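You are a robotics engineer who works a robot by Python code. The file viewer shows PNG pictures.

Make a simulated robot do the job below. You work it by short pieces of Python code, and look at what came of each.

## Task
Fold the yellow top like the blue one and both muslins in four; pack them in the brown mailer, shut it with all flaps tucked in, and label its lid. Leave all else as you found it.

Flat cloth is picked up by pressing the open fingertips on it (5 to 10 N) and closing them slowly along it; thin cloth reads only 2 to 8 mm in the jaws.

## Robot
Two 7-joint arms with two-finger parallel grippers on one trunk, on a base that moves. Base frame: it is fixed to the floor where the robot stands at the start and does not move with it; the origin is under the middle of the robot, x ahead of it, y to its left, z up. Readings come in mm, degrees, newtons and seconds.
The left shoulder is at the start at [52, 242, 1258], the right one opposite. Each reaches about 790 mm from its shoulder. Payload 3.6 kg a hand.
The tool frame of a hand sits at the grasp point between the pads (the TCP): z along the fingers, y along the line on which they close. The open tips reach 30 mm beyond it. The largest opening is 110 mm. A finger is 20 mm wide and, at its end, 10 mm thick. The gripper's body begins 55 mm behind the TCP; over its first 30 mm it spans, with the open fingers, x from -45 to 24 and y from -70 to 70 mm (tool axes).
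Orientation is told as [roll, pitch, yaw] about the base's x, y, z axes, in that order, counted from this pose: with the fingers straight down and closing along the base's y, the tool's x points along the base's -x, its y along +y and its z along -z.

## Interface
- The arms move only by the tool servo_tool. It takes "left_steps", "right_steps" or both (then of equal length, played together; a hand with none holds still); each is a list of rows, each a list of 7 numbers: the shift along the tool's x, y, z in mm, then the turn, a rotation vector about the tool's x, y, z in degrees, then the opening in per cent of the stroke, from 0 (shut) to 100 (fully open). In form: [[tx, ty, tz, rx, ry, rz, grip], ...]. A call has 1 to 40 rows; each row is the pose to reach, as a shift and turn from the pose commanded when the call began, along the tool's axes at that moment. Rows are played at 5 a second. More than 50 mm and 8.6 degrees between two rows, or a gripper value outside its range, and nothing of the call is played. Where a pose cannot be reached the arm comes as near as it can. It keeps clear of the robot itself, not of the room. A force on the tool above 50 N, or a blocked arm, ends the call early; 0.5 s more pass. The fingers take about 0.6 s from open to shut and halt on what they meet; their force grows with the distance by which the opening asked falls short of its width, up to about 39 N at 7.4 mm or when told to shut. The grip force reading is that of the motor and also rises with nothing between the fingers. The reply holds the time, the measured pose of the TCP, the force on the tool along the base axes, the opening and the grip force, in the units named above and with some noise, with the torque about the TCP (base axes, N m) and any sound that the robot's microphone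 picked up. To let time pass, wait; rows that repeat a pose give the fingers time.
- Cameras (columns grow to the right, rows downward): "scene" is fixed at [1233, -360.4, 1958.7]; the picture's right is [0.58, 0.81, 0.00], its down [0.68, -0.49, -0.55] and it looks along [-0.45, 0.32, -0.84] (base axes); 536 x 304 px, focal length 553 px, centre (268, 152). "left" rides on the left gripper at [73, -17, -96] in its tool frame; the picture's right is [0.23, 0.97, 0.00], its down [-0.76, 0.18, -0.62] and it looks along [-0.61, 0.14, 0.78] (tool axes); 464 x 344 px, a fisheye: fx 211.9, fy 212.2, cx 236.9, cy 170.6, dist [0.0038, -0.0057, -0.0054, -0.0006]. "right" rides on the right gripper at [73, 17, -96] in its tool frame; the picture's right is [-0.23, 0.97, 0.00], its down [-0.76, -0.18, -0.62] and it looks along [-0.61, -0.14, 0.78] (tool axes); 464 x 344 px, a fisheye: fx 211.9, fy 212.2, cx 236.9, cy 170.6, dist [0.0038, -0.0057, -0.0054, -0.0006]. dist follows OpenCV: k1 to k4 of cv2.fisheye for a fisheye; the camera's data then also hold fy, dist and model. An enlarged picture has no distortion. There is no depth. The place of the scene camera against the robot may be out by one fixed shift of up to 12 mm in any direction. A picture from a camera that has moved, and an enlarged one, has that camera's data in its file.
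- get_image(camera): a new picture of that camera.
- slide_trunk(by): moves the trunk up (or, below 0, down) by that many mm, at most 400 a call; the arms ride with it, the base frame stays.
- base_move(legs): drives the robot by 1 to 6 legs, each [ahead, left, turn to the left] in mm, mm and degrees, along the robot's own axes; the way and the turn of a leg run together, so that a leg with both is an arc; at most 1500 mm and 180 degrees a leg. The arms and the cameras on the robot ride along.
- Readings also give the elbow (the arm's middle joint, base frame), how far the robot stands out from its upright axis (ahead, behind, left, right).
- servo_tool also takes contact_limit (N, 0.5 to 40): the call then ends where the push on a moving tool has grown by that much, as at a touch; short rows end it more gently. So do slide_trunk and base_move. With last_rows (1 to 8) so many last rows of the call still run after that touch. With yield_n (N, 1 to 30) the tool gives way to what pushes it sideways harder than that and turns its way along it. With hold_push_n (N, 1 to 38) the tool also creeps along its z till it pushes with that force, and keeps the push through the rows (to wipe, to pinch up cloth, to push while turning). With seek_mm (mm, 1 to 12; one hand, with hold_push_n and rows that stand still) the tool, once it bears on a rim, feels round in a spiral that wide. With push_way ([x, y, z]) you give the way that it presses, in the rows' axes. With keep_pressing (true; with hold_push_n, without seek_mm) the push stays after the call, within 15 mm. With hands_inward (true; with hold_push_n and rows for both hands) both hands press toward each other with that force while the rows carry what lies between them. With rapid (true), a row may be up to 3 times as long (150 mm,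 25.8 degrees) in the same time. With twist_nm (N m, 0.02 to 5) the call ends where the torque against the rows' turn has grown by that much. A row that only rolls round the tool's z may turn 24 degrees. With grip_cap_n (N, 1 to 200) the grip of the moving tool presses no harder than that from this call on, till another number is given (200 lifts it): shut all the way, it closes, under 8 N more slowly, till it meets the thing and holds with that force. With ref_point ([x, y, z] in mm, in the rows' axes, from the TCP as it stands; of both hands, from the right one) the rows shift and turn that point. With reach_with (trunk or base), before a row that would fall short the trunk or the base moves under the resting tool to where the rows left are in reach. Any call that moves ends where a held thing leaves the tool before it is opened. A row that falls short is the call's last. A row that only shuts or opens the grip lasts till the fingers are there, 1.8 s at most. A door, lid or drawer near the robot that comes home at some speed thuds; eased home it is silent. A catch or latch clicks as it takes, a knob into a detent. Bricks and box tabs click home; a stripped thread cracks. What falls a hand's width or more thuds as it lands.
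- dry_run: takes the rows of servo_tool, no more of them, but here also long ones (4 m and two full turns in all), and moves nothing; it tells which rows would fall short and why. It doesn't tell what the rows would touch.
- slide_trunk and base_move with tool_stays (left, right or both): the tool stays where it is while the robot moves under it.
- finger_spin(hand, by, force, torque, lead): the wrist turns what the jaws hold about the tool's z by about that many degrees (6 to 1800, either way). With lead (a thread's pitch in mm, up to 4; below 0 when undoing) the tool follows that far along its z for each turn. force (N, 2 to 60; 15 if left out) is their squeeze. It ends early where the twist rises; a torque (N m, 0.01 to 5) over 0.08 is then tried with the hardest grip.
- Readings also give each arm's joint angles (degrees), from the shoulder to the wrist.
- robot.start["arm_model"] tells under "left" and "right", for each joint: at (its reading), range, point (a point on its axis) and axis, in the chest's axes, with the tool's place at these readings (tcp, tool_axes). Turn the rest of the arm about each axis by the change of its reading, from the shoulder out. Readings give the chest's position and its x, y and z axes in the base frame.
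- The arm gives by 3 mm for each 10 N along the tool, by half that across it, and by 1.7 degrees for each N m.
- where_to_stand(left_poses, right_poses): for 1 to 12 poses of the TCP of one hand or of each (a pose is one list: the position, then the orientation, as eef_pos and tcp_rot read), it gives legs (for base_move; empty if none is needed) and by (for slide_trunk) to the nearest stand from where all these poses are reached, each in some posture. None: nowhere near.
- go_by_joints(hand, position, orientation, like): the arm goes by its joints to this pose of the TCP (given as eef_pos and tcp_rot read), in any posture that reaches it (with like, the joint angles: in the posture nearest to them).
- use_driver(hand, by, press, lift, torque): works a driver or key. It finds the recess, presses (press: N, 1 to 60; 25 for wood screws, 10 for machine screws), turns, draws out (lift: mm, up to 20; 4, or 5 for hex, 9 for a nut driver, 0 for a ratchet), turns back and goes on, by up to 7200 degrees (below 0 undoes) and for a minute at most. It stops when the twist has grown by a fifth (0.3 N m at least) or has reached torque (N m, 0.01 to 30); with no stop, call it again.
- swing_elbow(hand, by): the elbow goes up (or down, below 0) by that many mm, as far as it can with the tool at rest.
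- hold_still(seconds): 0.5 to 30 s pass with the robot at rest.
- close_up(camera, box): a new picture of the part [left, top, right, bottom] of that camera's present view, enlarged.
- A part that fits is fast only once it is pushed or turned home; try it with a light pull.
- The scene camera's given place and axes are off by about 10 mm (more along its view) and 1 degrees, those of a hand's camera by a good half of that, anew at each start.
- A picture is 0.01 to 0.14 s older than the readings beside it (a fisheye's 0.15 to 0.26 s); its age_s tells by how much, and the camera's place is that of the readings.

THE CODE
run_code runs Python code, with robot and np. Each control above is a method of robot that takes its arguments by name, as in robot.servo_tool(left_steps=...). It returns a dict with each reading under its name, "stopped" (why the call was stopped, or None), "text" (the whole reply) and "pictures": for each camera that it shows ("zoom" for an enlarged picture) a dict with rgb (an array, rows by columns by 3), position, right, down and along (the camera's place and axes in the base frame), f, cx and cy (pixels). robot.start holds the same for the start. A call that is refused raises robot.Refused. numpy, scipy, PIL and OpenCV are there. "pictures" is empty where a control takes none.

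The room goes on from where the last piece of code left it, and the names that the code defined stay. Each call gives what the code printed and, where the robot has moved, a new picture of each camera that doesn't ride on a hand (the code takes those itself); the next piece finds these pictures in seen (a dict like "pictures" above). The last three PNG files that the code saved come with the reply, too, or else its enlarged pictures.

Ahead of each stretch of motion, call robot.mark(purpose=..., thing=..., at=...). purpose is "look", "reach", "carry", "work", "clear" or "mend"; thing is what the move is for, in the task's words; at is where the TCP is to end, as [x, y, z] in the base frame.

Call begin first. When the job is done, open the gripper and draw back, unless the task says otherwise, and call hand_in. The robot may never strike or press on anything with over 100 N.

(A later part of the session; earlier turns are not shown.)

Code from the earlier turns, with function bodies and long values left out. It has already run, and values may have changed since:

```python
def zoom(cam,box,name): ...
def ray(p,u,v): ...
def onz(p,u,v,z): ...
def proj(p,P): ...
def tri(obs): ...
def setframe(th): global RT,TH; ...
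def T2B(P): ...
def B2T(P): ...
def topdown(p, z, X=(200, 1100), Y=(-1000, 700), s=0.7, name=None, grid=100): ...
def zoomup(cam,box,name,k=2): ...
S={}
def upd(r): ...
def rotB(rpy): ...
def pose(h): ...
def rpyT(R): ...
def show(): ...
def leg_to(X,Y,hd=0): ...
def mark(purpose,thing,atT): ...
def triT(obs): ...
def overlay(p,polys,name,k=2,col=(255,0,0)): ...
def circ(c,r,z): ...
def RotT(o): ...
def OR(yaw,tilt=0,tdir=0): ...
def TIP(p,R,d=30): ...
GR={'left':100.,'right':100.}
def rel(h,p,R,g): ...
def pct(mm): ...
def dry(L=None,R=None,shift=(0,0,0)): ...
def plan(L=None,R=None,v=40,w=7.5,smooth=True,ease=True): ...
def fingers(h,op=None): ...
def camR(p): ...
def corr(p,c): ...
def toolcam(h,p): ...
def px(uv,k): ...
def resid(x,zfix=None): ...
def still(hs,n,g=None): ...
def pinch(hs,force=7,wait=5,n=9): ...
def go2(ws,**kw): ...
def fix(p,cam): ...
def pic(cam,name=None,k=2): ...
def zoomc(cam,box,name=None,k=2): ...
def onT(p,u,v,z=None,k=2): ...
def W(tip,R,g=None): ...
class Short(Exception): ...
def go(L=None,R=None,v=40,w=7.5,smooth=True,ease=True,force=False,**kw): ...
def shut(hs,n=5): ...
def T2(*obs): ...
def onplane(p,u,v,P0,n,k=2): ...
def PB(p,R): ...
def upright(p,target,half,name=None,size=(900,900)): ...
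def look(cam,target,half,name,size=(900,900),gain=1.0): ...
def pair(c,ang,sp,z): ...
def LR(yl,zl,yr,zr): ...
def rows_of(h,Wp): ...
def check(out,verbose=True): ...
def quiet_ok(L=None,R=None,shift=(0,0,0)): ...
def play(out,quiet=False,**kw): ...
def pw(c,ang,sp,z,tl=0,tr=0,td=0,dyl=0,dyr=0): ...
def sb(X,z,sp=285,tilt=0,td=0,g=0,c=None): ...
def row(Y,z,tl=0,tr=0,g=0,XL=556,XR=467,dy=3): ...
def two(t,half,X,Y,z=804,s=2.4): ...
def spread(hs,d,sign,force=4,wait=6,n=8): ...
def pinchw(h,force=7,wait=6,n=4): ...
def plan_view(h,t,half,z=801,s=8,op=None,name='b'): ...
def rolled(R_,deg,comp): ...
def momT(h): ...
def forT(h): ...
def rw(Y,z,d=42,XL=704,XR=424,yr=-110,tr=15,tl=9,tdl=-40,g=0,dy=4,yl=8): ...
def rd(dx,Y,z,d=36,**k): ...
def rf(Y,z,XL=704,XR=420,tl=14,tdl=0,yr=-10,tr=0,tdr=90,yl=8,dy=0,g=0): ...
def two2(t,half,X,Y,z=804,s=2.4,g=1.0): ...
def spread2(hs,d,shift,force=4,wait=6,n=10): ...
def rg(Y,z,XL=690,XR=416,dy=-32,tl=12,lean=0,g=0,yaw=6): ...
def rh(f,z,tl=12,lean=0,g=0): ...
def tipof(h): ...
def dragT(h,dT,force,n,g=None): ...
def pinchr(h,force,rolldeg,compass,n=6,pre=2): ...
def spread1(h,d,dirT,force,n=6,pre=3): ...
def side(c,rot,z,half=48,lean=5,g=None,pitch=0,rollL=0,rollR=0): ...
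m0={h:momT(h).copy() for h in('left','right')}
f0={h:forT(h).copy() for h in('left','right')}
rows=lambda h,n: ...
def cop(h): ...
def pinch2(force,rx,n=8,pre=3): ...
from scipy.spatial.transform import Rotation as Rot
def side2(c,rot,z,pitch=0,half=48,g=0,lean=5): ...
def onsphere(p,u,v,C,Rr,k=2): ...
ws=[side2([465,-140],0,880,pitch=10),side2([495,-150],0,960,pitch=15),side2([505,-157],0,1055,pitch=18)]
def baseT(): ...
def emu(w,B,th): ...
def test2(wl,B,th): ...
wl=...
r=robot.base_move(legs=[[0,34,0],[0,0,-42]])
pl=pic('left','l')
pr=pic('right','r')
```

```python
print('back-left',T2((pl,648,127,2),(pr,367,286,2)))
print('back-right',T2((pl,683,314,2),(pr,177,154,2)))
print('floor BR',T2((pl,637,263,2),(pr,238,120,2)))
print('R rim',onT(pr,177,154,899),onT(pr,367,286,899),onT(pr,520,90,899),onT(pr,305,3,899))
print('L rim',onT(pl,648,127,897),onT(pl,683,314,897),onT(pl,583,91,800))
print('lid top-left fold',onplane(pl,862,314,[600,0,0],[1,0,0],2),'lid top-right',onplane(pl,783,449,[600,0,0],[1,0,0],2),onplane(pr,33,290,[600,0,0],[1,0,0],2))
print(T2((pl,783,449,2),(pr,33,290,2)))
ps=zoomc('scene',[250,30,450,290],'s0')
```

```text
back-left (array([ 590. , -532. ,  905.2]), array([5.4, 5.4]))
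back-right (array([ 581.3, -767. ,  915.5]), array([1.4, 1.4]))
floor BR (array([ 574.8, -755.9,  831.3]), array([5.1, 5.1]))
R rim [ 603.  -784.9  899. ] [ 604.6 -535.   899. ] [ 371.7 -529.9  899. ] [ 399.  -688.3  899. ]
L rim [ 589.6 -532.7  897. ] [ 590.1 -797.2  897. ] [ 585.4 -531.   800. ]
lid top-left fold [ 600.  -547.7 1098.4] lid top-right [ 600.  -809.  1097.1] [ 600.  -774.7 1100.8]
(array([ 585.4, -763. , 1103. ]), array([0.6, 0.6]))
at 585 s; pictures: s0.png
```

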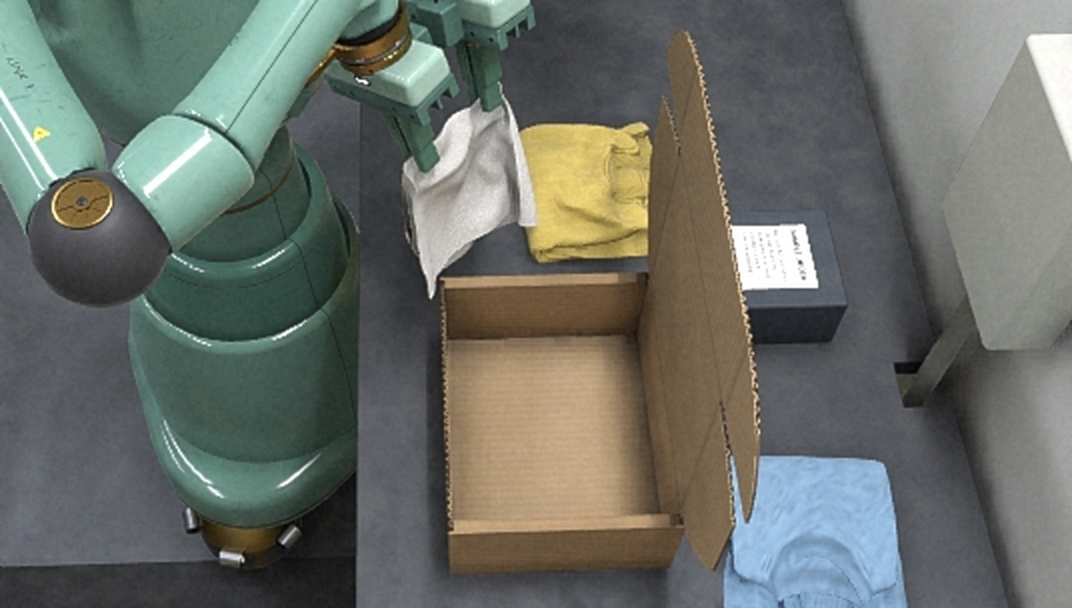

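```python
def side2(c,rot,z,pitch=0,half=48,g=0,lean=5):
    a,b=side(c,rot,z,half=half,lean=lean,g=g,pitch=pitch)
    o=Rot.from_euler('z',baseT()[1],degrees=True).apply([-2.5,-4,0])
    return ((a[0]+o,)+tuple(a[1:]), (b[0]-o,)+tuple(b[1:]))
mark('carry','white muslin',[430,-605,850])
Yb=-652
ws=[side2([460,-580],-20,1058,pitch=17),side2([510,Yb+5],0,1040,pitch=19),side2([540,Yb],0,985,pitch=21)]
r=go2(ws,v=[28,26,20])
for h in('left','right'): print(h,tipof(h),B2T(S[h+'_elbow']))
pl=pic('left','l');pr=pic('right','r');ps=zoomc('scene',[230,30,430,290],'s0')
```

```text
!! ['stops so far: 1']
left [ 524.2 -602.5 1010.7] [ 20.9  -4.7 -91.8] F [-0.2 -1.   0.4] open 2.5 gf 15.7
right [ 533.6 -700.6 1015.6] [-20.8  -4.9  91.7] F [-0.1  1.2  0.7] open 2.8 gf 35.1
base [ 135. -230.] -42.0 chest [ 156. -254. 1262.] stop None t 588.8
left [ 534.83799296 -605.09348218  982.76810682] [ 546.20999115 -310.67741399 1212.1       ]
right [ 544.16915644 -697.88418855  987.65772504] [ 177.57684251 -705.15536232 1206.1       ]
at 590 s; pictures: scene, l.png, r.png, s0.png
```

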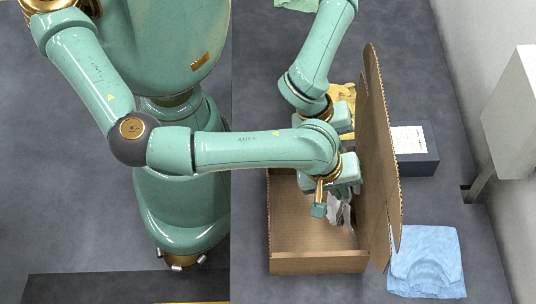

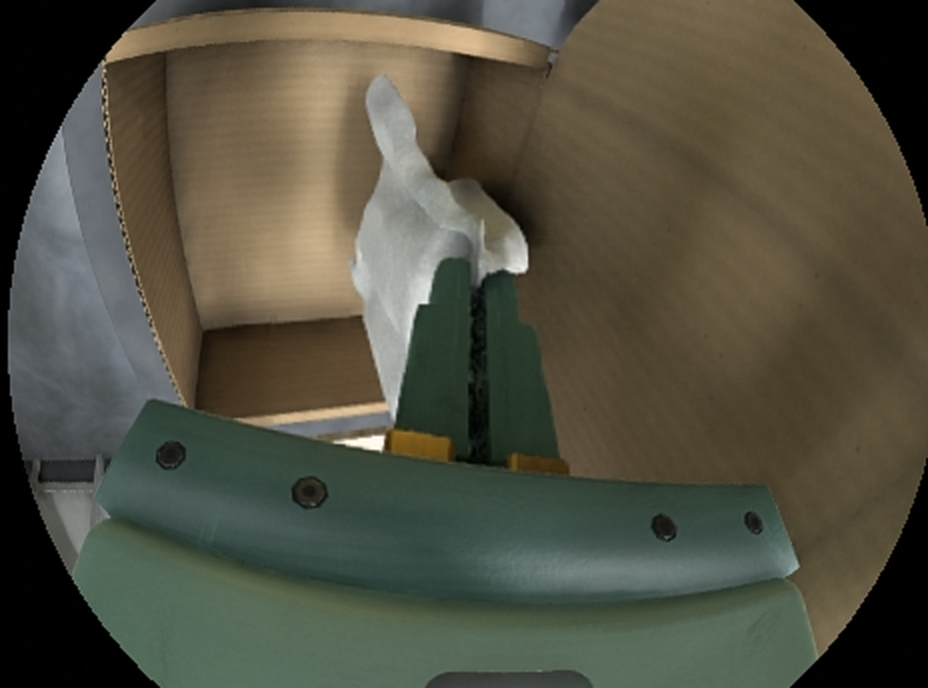

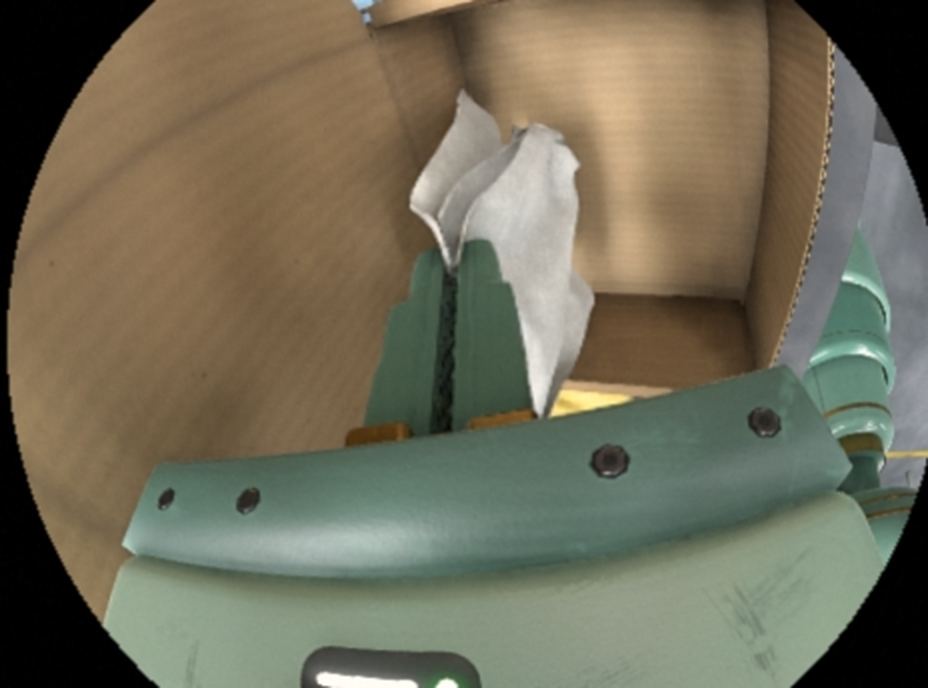

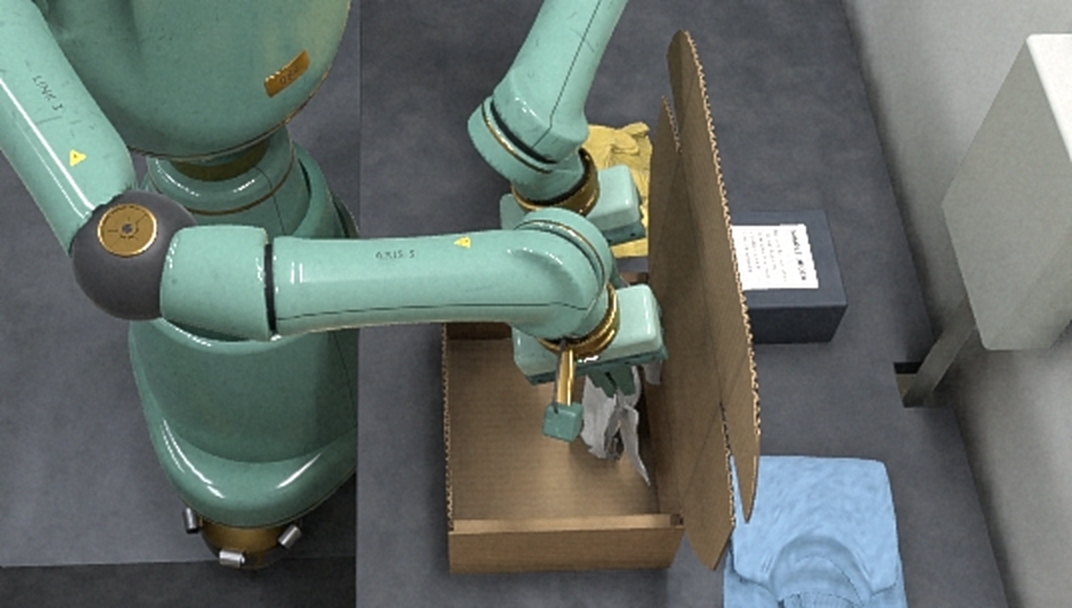

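```python
ws=[side2([556,Yb],0,938,pitch=23),side2([552,Yb],0,921,pitch=23),side2([518,Yb],0,909,pitch=18),side2([484,Yb],0,886,pitch=12)]
r=go2(ws,v=[14,9,12,13])
for h in('left','right'): print(h,tipof(h),B2T(S[h+'_elbow']))
pl=pic('left','l');pr=pic('right','r');ps=zoomc('scene',[240,110,400,290],'s0')
```

```text
!! ['stops so far: 1']
left [ 472.9 -602.8  912.4] [ 12.2  -4.7 -91.1] F [-0.1 -1.1  0. ] open 2.5 gf 15.0
right [ 482.5 -701.9  917.1] [-12.4  -4.9  91.2] F [0.2 1.6 0.1] open 2.8 gf 34.8
base [ 135. -230.] -42.0 chest [ 156. -254. 1262.] stop None t 593.1
left [ 479.22473434 -605.31880737  883.17612332] [ 516.21120143 -312.69796213 1145.        ]
right [ 488.87061142 -699.26026011  887.90691509] [ 159.04607627 -704.50674633 1166.        ]
at 593 s; pictures: scene, l.png, r.png, s0.png
```

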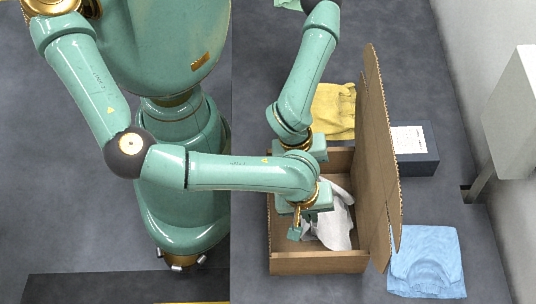

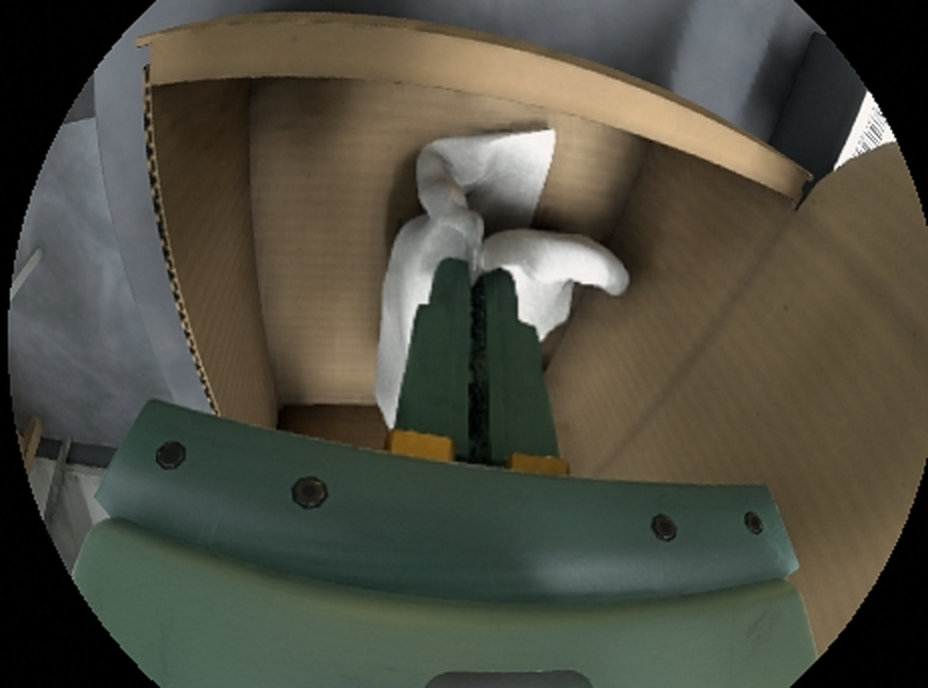

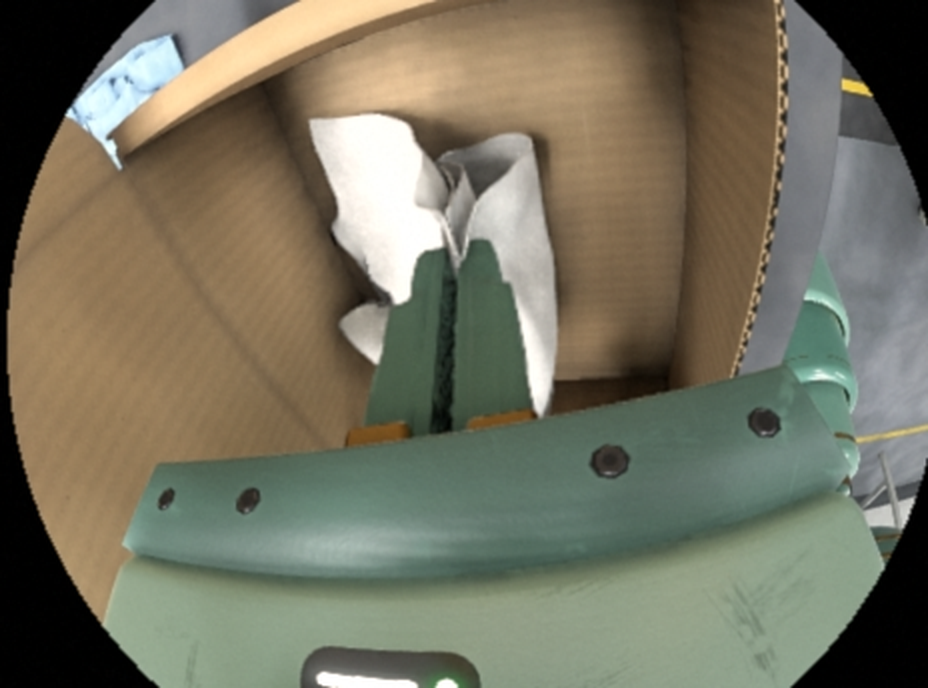

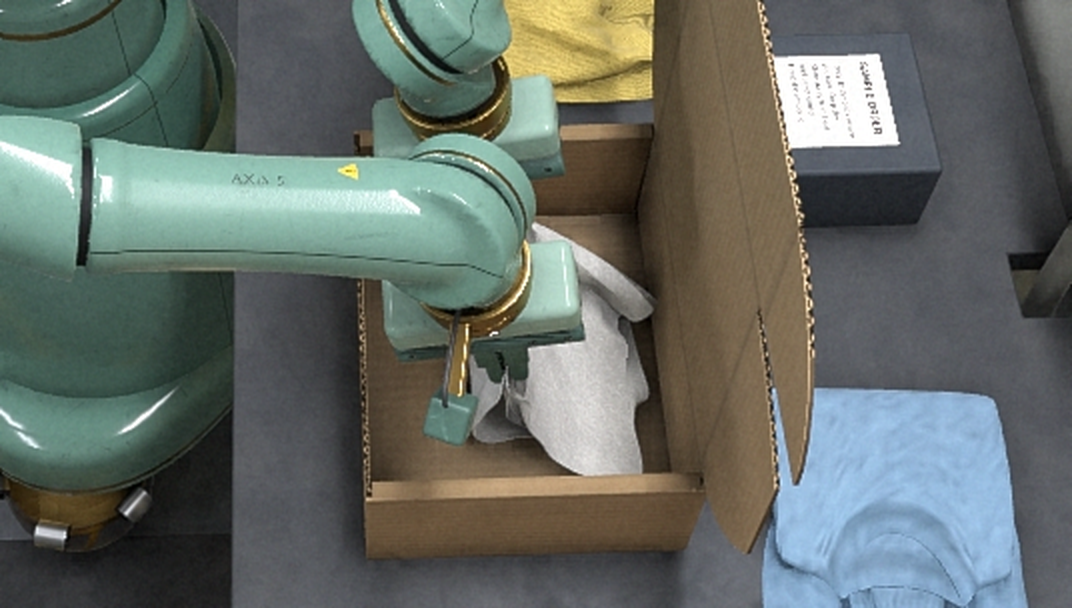

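```python
r=go2([side2([452,Yb],0,856,pitch=5)],v=[14])
r=go2([side2([432,Yb],0,824,pitch=0)],v=[5],contact_limit=5)
pl=pic('left','l');pr=pic('right','r');ps=zoomc('scene',[240,110,400,290],'s0')
```

```text
!! ['stops so far: 1']
left [ 445.3 -602.5  883.3] [  5.2  -5.3 -90.5] F [-0.3 -0.9  0.2] open 2.5 gf 15.3
right [ 453.9 -702.1  888.7] [-4.9 -5.  90.4] F [0.3 1.  0.3] open 2.8 gf 35.0
base [ 135. -230.] -42.0 chest [ 156. -254. 1262.] stop None t 594.5
!! ['stops so far: 1']
left [ 427.7 -602.5  851.9] [ -0.1  -4.9 -89.9] F [-0.1 -0.7  0.6] open 2.5 gf 15.2
right [ 436.6 -700.8  856.9] [-0.3 -4.8 89.9] F [-0.2  0.3  0.3] open 2.8 gf 34.7
base [ 135. -230.] -42.0 chest [ 156. -254. 1262.] stop None t 596.8
at 597 s; pictures: scene, l.png, r.png, s0.png
```

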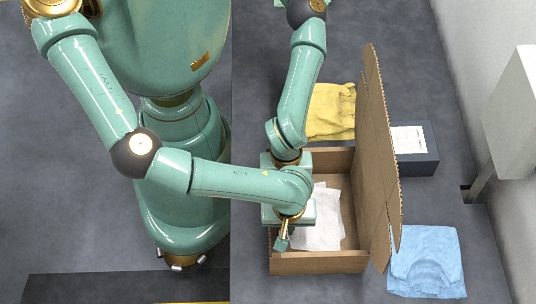

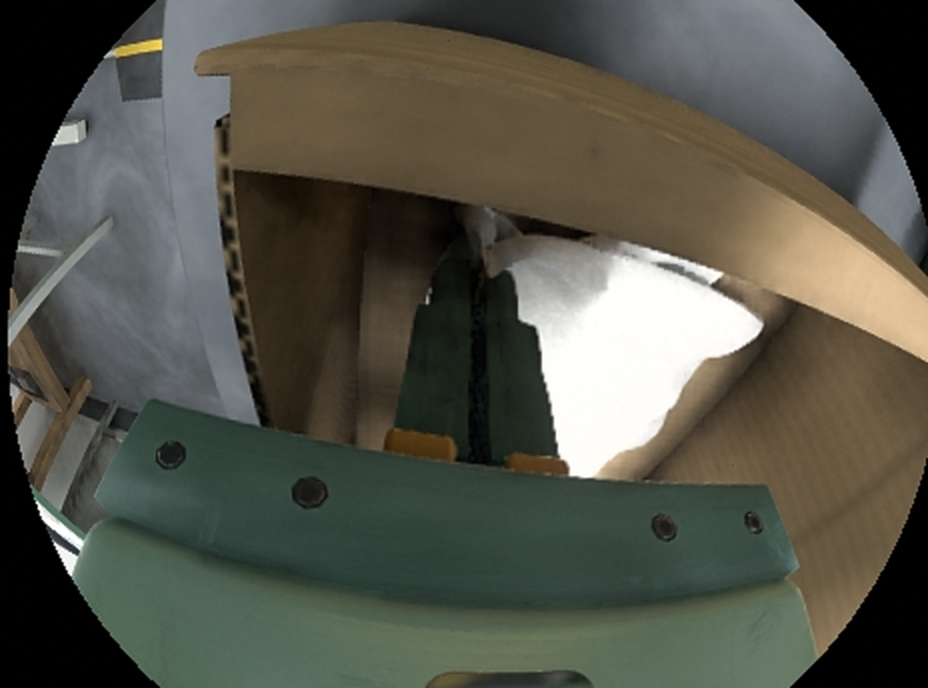

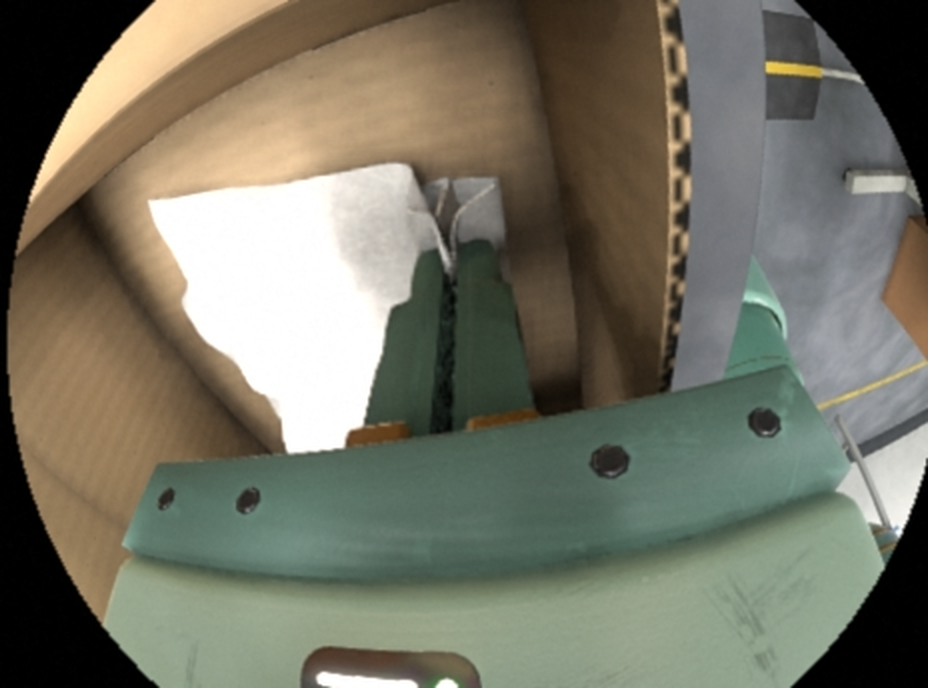

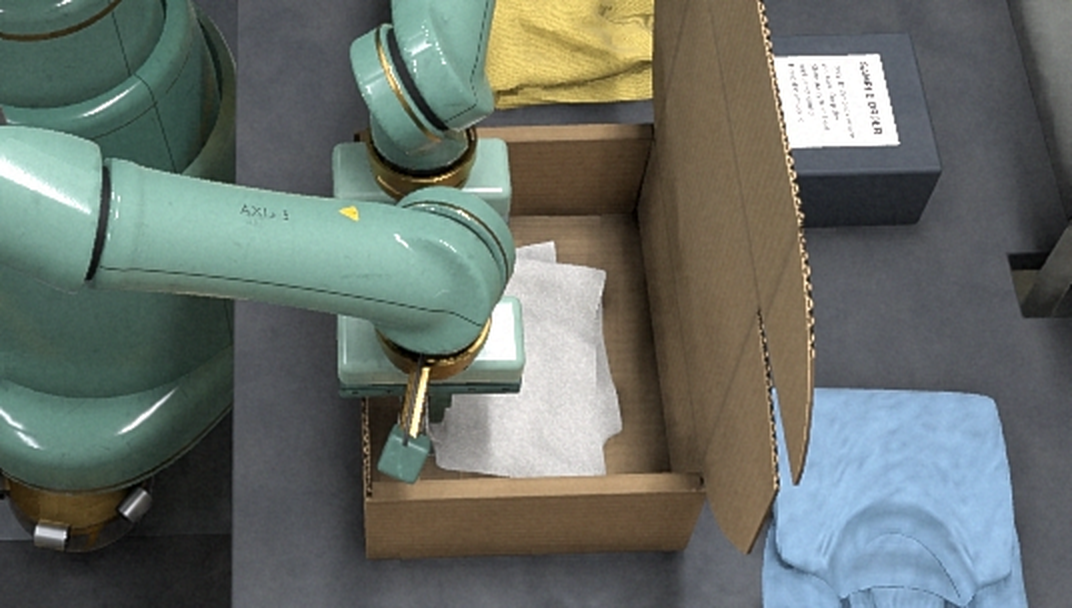

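```python
mark('clear','white muslin',[440,-605,960])
g=pct(14)
ws=[side2([426,Yb],0,824,g=g),side2([421,Yb],0,826,g=g),side2([424,Yb],0,870,g=g),side2([440,Yb+10],0,935,g=pct(30),pitch=4)]
r=go2(ws,v=[3,4,16,28])
ps=zoomc('scene',[240,110,400,290],'s0')
mark('reach','yellow top',[500,-320,940])
ws=[side2([470,-500],-5,945,g=pct(60),pitch=6),side2([490,-366],0,915,g=pct(70),pitch=8)]
print(quiet_ok([w[0] for w in ws],[w[1] for w in ws]))
w=side2([505,-366],0,810,g=pct(70),pitch=10)
print(quiet_ok([x[0] for x in ws+[w]],[x[1] for x in ws+[w]]))
pl=pic('left','l');pr=pic('right','r')
```

```text
!! ['stops so far: 1']
left [ 433.5 -593.1  962.5] [  3.7  -4.9 -90.3] F [-0.5 -0.1 -0.3] open 30.2 gf 0.0
right [ 443.  -690.8  967.1] [-3.4 -5.  90.2] F [0.1 0.3 0.3] open 29.7 gf 0.0
base [ 135. -230.] -42.0 chest [ 156. -254. 1263.] stop None t 599.4
left hand would fall short: (row 7: joint 5, 7 at its end (1 is at the shoulder); short by 36.0 mm and 2.0 degrees | right hand would fall short: (row 8: the arm would meet the other arm; short by 14.0 mm and 1.0 degrees of 9
left hand would fall short: (row 7: joint 5, 7 at its end (1 is at the shoulder); short by 44.0 mm and 2.0 degrees | right hand would fall short: (row 8: the arm would meet the other arm; short by 17.0 mm and 1.0 degrees of 12
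at 599 s; pictures: scene, s0.png, l.png, r.png
```

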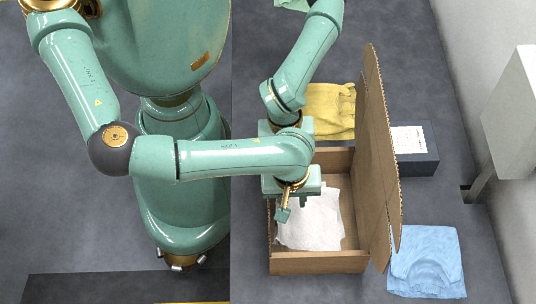

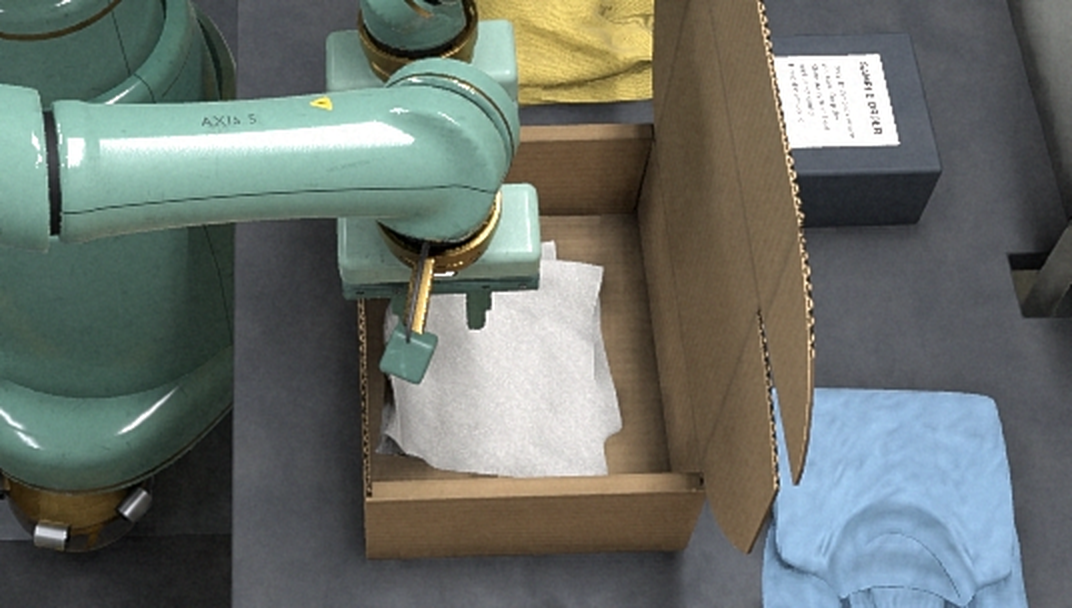

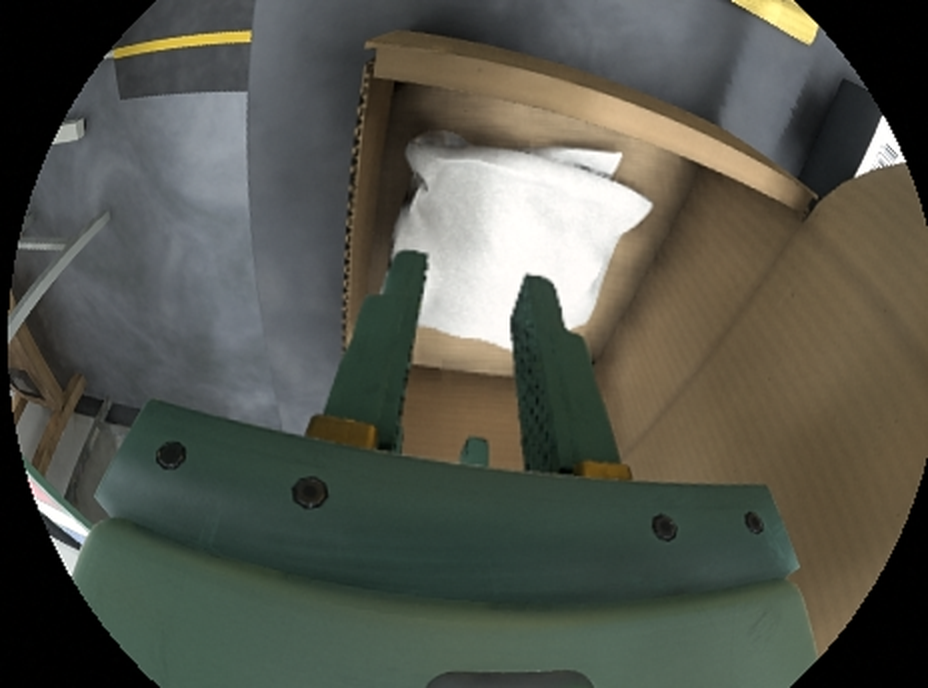

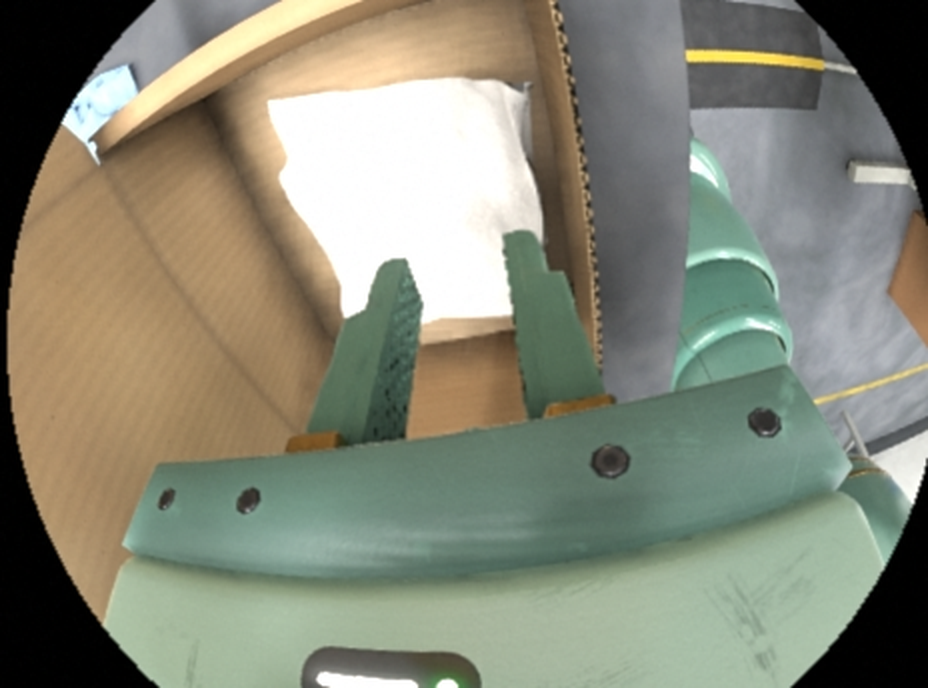

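```python
w=side2([505,-366],0,810,g=pct(70),pitch=10); w0=side2([495,-366],0,915,g=pct(70),pitch=8)
for th in (-25,-20,-15,-10): print(th,test2([w0,w],(135,-230),th)[:150])
```

```text
-25 left hand would fall short: (row 9: joint 5, 7 at its end (1 is at the shoulder); short by 41.0 mm and 1.0 degrees of 10
-20 ok
-15 ok
-10 ok
at 599 s; pictures: scene
```

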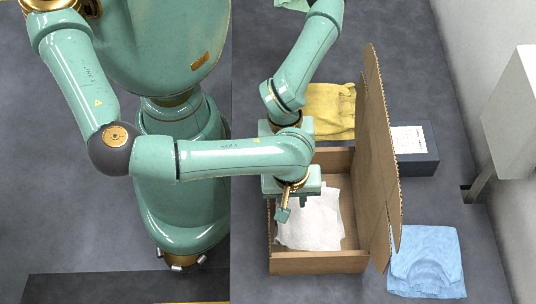

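```python
mark('reach','yellow top',[480,-320,965])
r=go2([side2([380,-514],-28,940,g=pct(70),pitch=8)],v=[32])
r=robot.base_move(legs=[[0,0,28]]); upd(r); print(r['stopped'],baseT())
for h in('left','right'): print(h,tipof(h),B2T(S[h+'_elbow']))
pl=pic('left','l');pr=pic('right','r')
topdown(pr,825,X=(440,700),Y=(-500,-230),s=3,name='tr',grid=50)
```

```text
!! ['stops so far: 1']
left [ 395.  -468.4  966.6] [   8.4   -4.9 -118.6] F [-0.2 -0.9  0. ] open 70.3 gf 0.0
right [ 356.4 -556.3  971.2] [-8.4 -5.1 62.8] F [-0.5  0.7  0.5] open 69.7 gf 0.1
base [ 135. -230.] -42.0 chest [ 156. -254. 1263.] stop None t 601.3
None (array([ 134.68840984, -231.69419987]), -13.799999999999997)
left [ 479.24086601 -320.3559802   936.93029493] [ 535.93115892  -25.58520854 1156.9       ]
right [ 486.40488967 -410.83537247  941.93932394] [ 335.47005237 -694.06688724 1175.        ]
at 603 s; pictures: scene, l.png, r.png, tr.png
```

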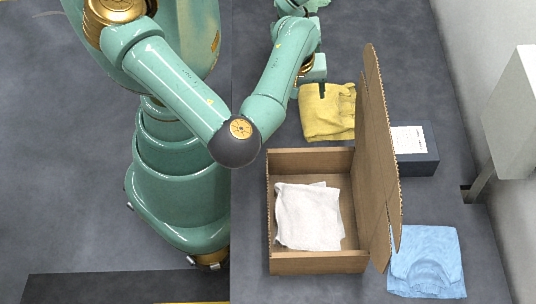

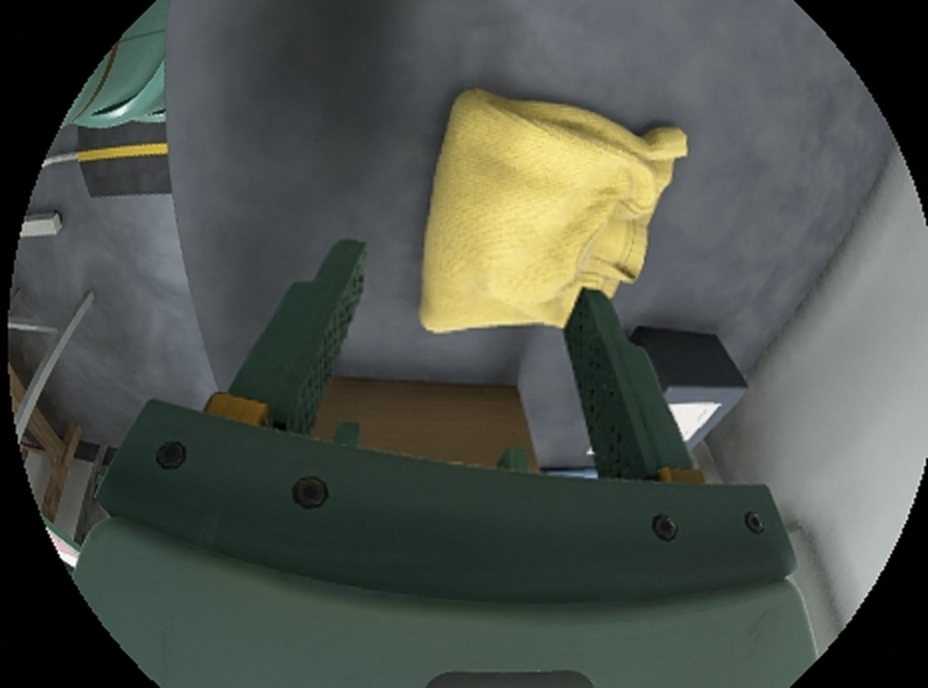

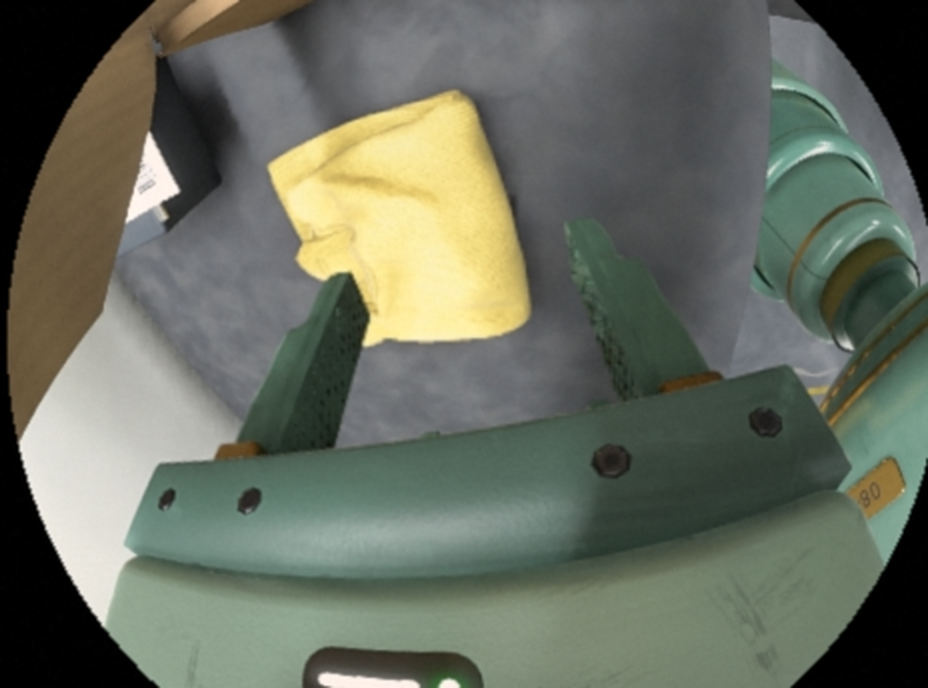

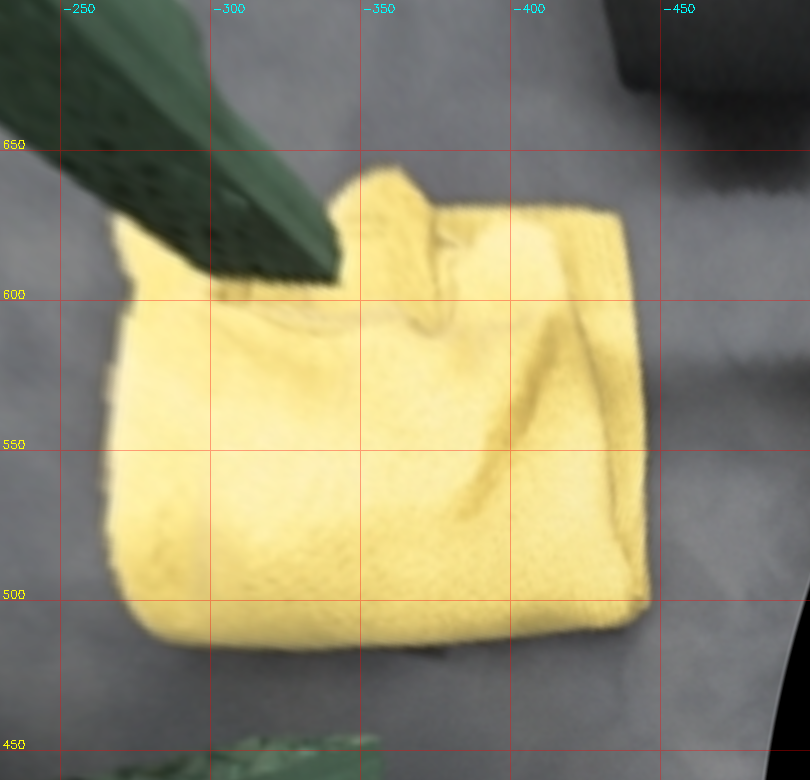

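```python
def aim(hs=('left','right')):
    global m0,f0
    m0={h:momT(h).copy() for h in hs}; f0={h:forT(h).copy() for h in hs}
g=pct(56)
w1=side2([498,-364],2,870,g=g,pitch=11,half=49); w2=side2([503,-364],2,832,g=g,pitch=12,half=49)
mark('reach','yellow top',[497,-318,845])
r=go2([w1,w2],v=[22,12])
aim()
r=robot.servo_tool(left_steps=rows('left',7),right_steps=rows('right',7),hold_push_n=10); upd(r)
print(tipof('left'),tipof('right'),cop('left'),cop('right'))
pl=pic('left','l');pr=pic('right','r')
```

```text
!! ['stops so far: 1']
left [ 492.5 -314.9  858.6] [ 11.8  -4.9 -89.3] F [ 0.1 -0.4  0.2] open 56.3 gf 0.0
right [ 502.5 -412.2  863. ] [-12.1  -4.9  93. ] F [-0.4  0.6  0.6] open 55.7 gf 0.0
base [ 135. -232.] -13.9 chest [ 163. -240. 1263.] stop None t 605.9
[ 503.59478599 -318.69336495  807.83696911] [ 512.79120869 -407.26977138  814.47370814] {'F': array([-0.4, -0.2, -0.6]), 'y': np.float64(45.3), 'x': np.float64(81.0), 'yT': array([0.98, 0.03, 0.2 ])} {'F': array([ 0.1, -0. ,  0.1]), 'y': np.float64(16.1), 'x': np.float64(181.9), 'yT': array([-0.98, -0.03, -0.21])}
at 608 s; pictures: scene, l.png, r.png
```

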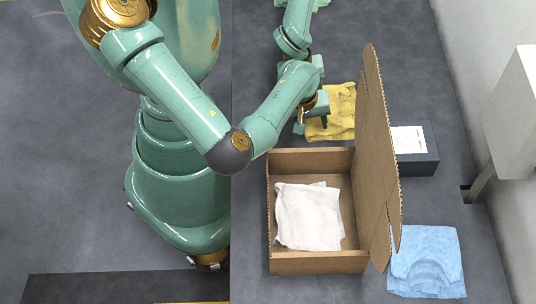

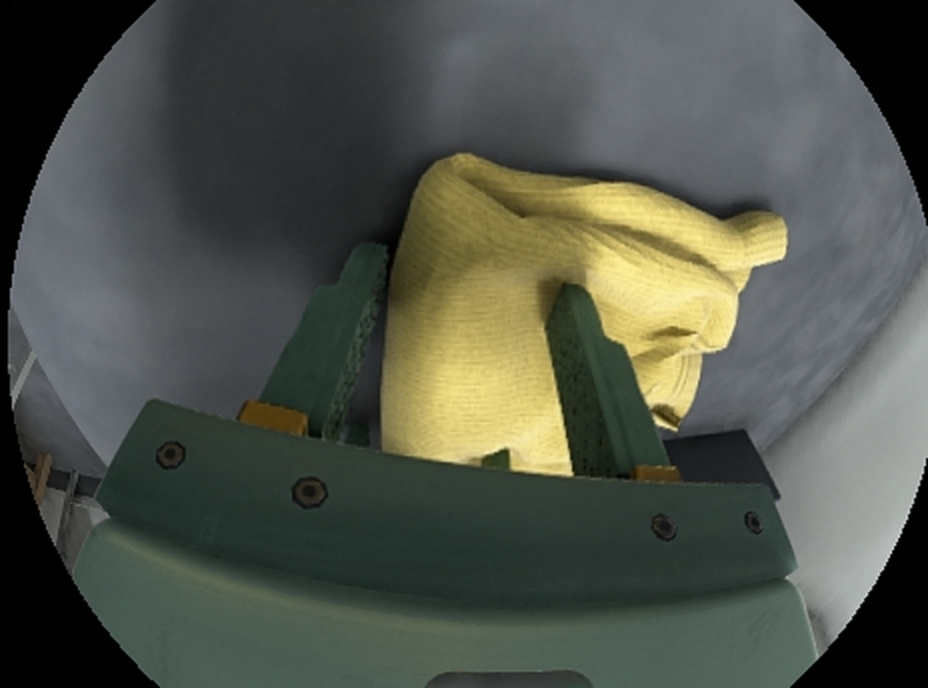

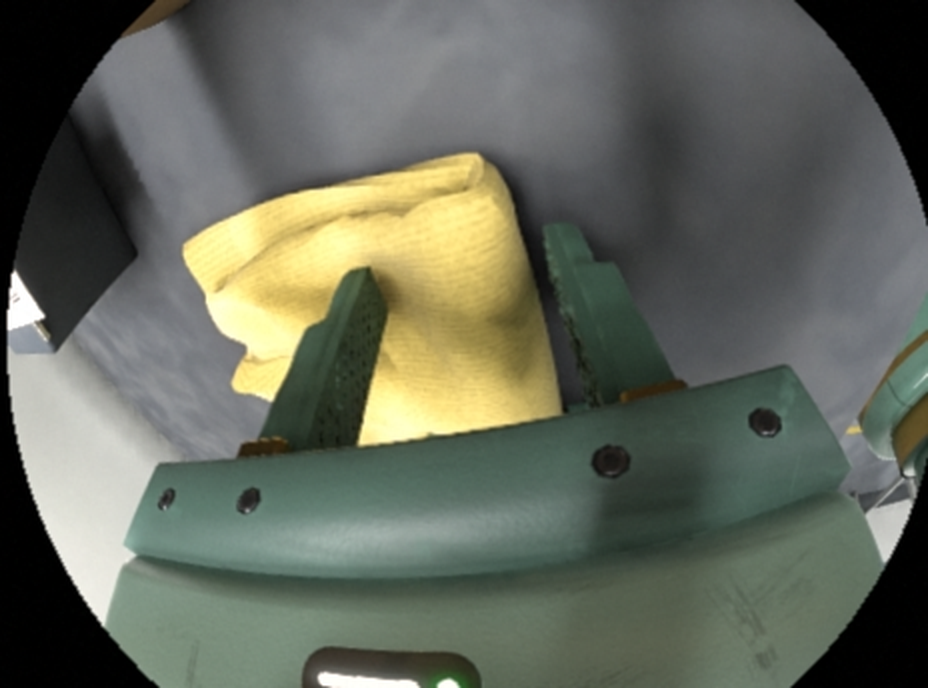

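```python
mark('work','yellow top',[500,-316,835])
def pinch3(force,rx,n=6,pre=4,dy=None):
    kw={}
    for h,a in rx.items():
        g0=GR[h]; rv=[a,0,0]; sh=np.array([0,0,30.])-Rot.from_rotvec(np.radians(rv)).apply([0,0,30.])
        f=lambda s,g:[0.,float(sh[1]*s),0.,float(a*s),0.,0.,float(g)]
        kw[h+'_steps']=[f(min(1,(i+1)/2),g0) for i in range(pre)]+[f(1,g0*(1-(i+1)/n)) for i in range(n)]+[f(1,0)]
        GR[h]=0.
    r=robot.servo_tool(**kw,hold_push_n=force); upd(r); return r
r=pinch3(6,dict(left=6,right=-6))
show(); print(tipof('left'),tipof('right'))
pl=pic('left','l');pr=pic('right','r')
```

```text
left [ 501.1 -317.6  836.5] [  6.   -5.3 -89.3] F [ 0.9 -1.7  6.1] open 9.0 gf 38.8
right [ 511.1 -408.8  839.8] [-6.4 -5.1 93.3] F [0.7 2.  6.7] open 8.7 gf 30.9
base [ 135. -232.] -13.9 chest [ 163. -240. 1263.] stop None t 612.4
[ 504.23576694 -320.32326898  806.79189958] [ 514.25900339 -405.96292361  810.10499029]
at 613 s; pictures: scene, l.png, r.png
```

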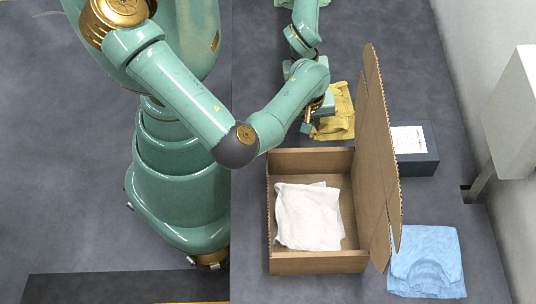

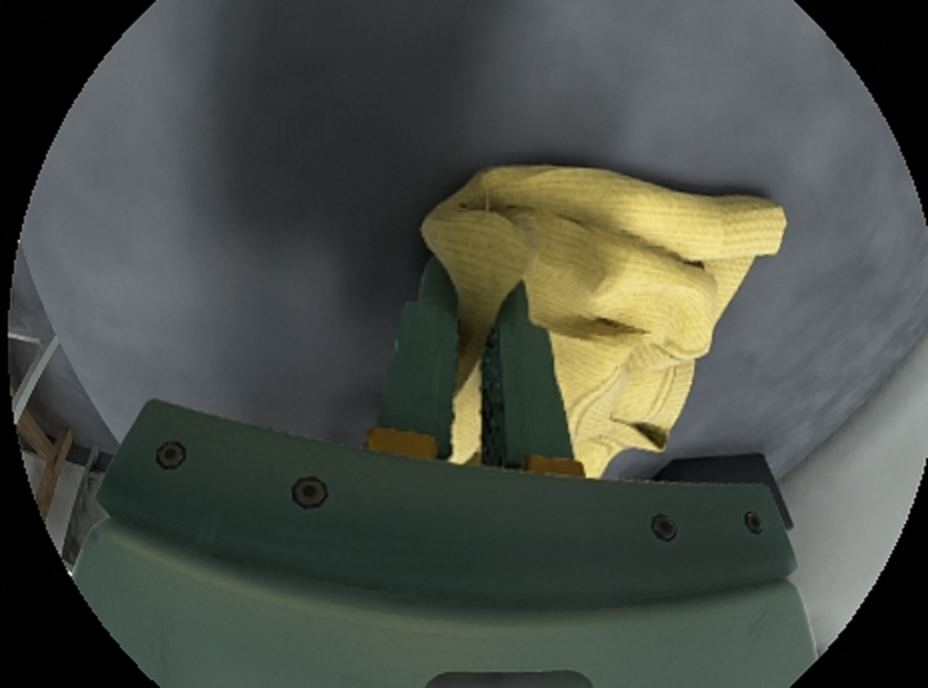

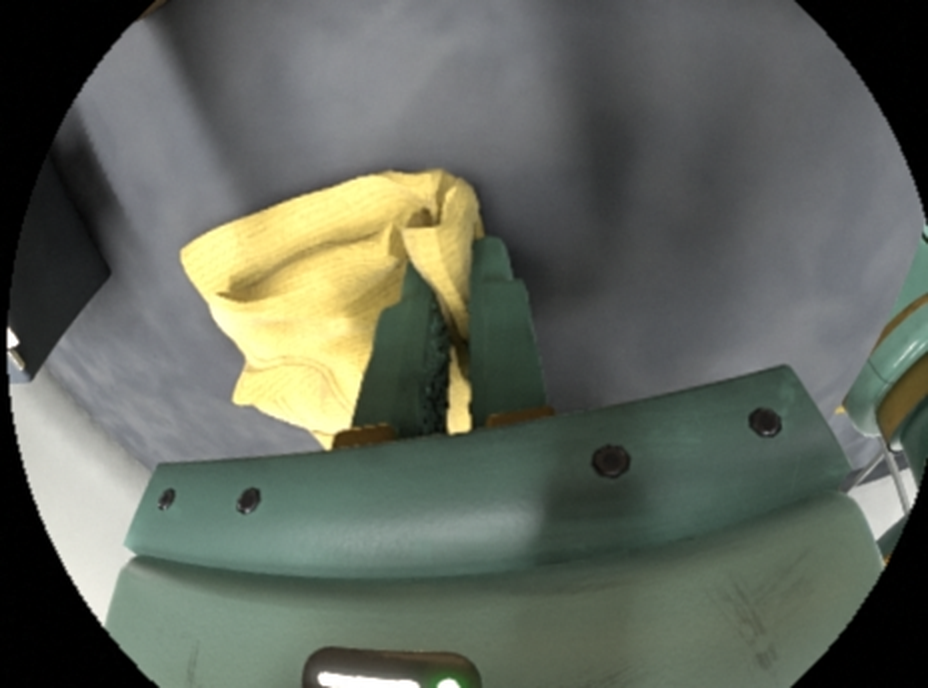

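```python
tl,tr=tipof('left'),tipof('right'); cy=(tl+tr)[:2]/2; print(cy,np.hypot(*(tl-tr)[:2]))
mark('carry','yellow top',[505,-318,890])
r=go2([side2(cy+[4,0],2,860,pitch=10,half=46.5)],v=[14])
pl=pic('left','l');pr=pic('right','r'); zoomc('scene',[270,60,390,160],'s0')
```

```text
[ 509.24738517 -363.1430963 ] 86.22421767285593
!! ['stops so far: 1']
left [ 502.1 -317.6  884.2] [ 10.2  -4.6 -88.9] F [ 0.1 -1.1 -0.2] open 8.7 gf 39.1
right [ 513.  -409.9  889.6] [-9.4 -5.  92.6] F [-0.4  1.1  0.4] open 8.4 gf 30.0
base [ 135. -232.] -13.9 chest [ 163. -240. 1263.] stop None t 614.0
at 615 s; pictures: scene, l.png, r.png, s0.png
```

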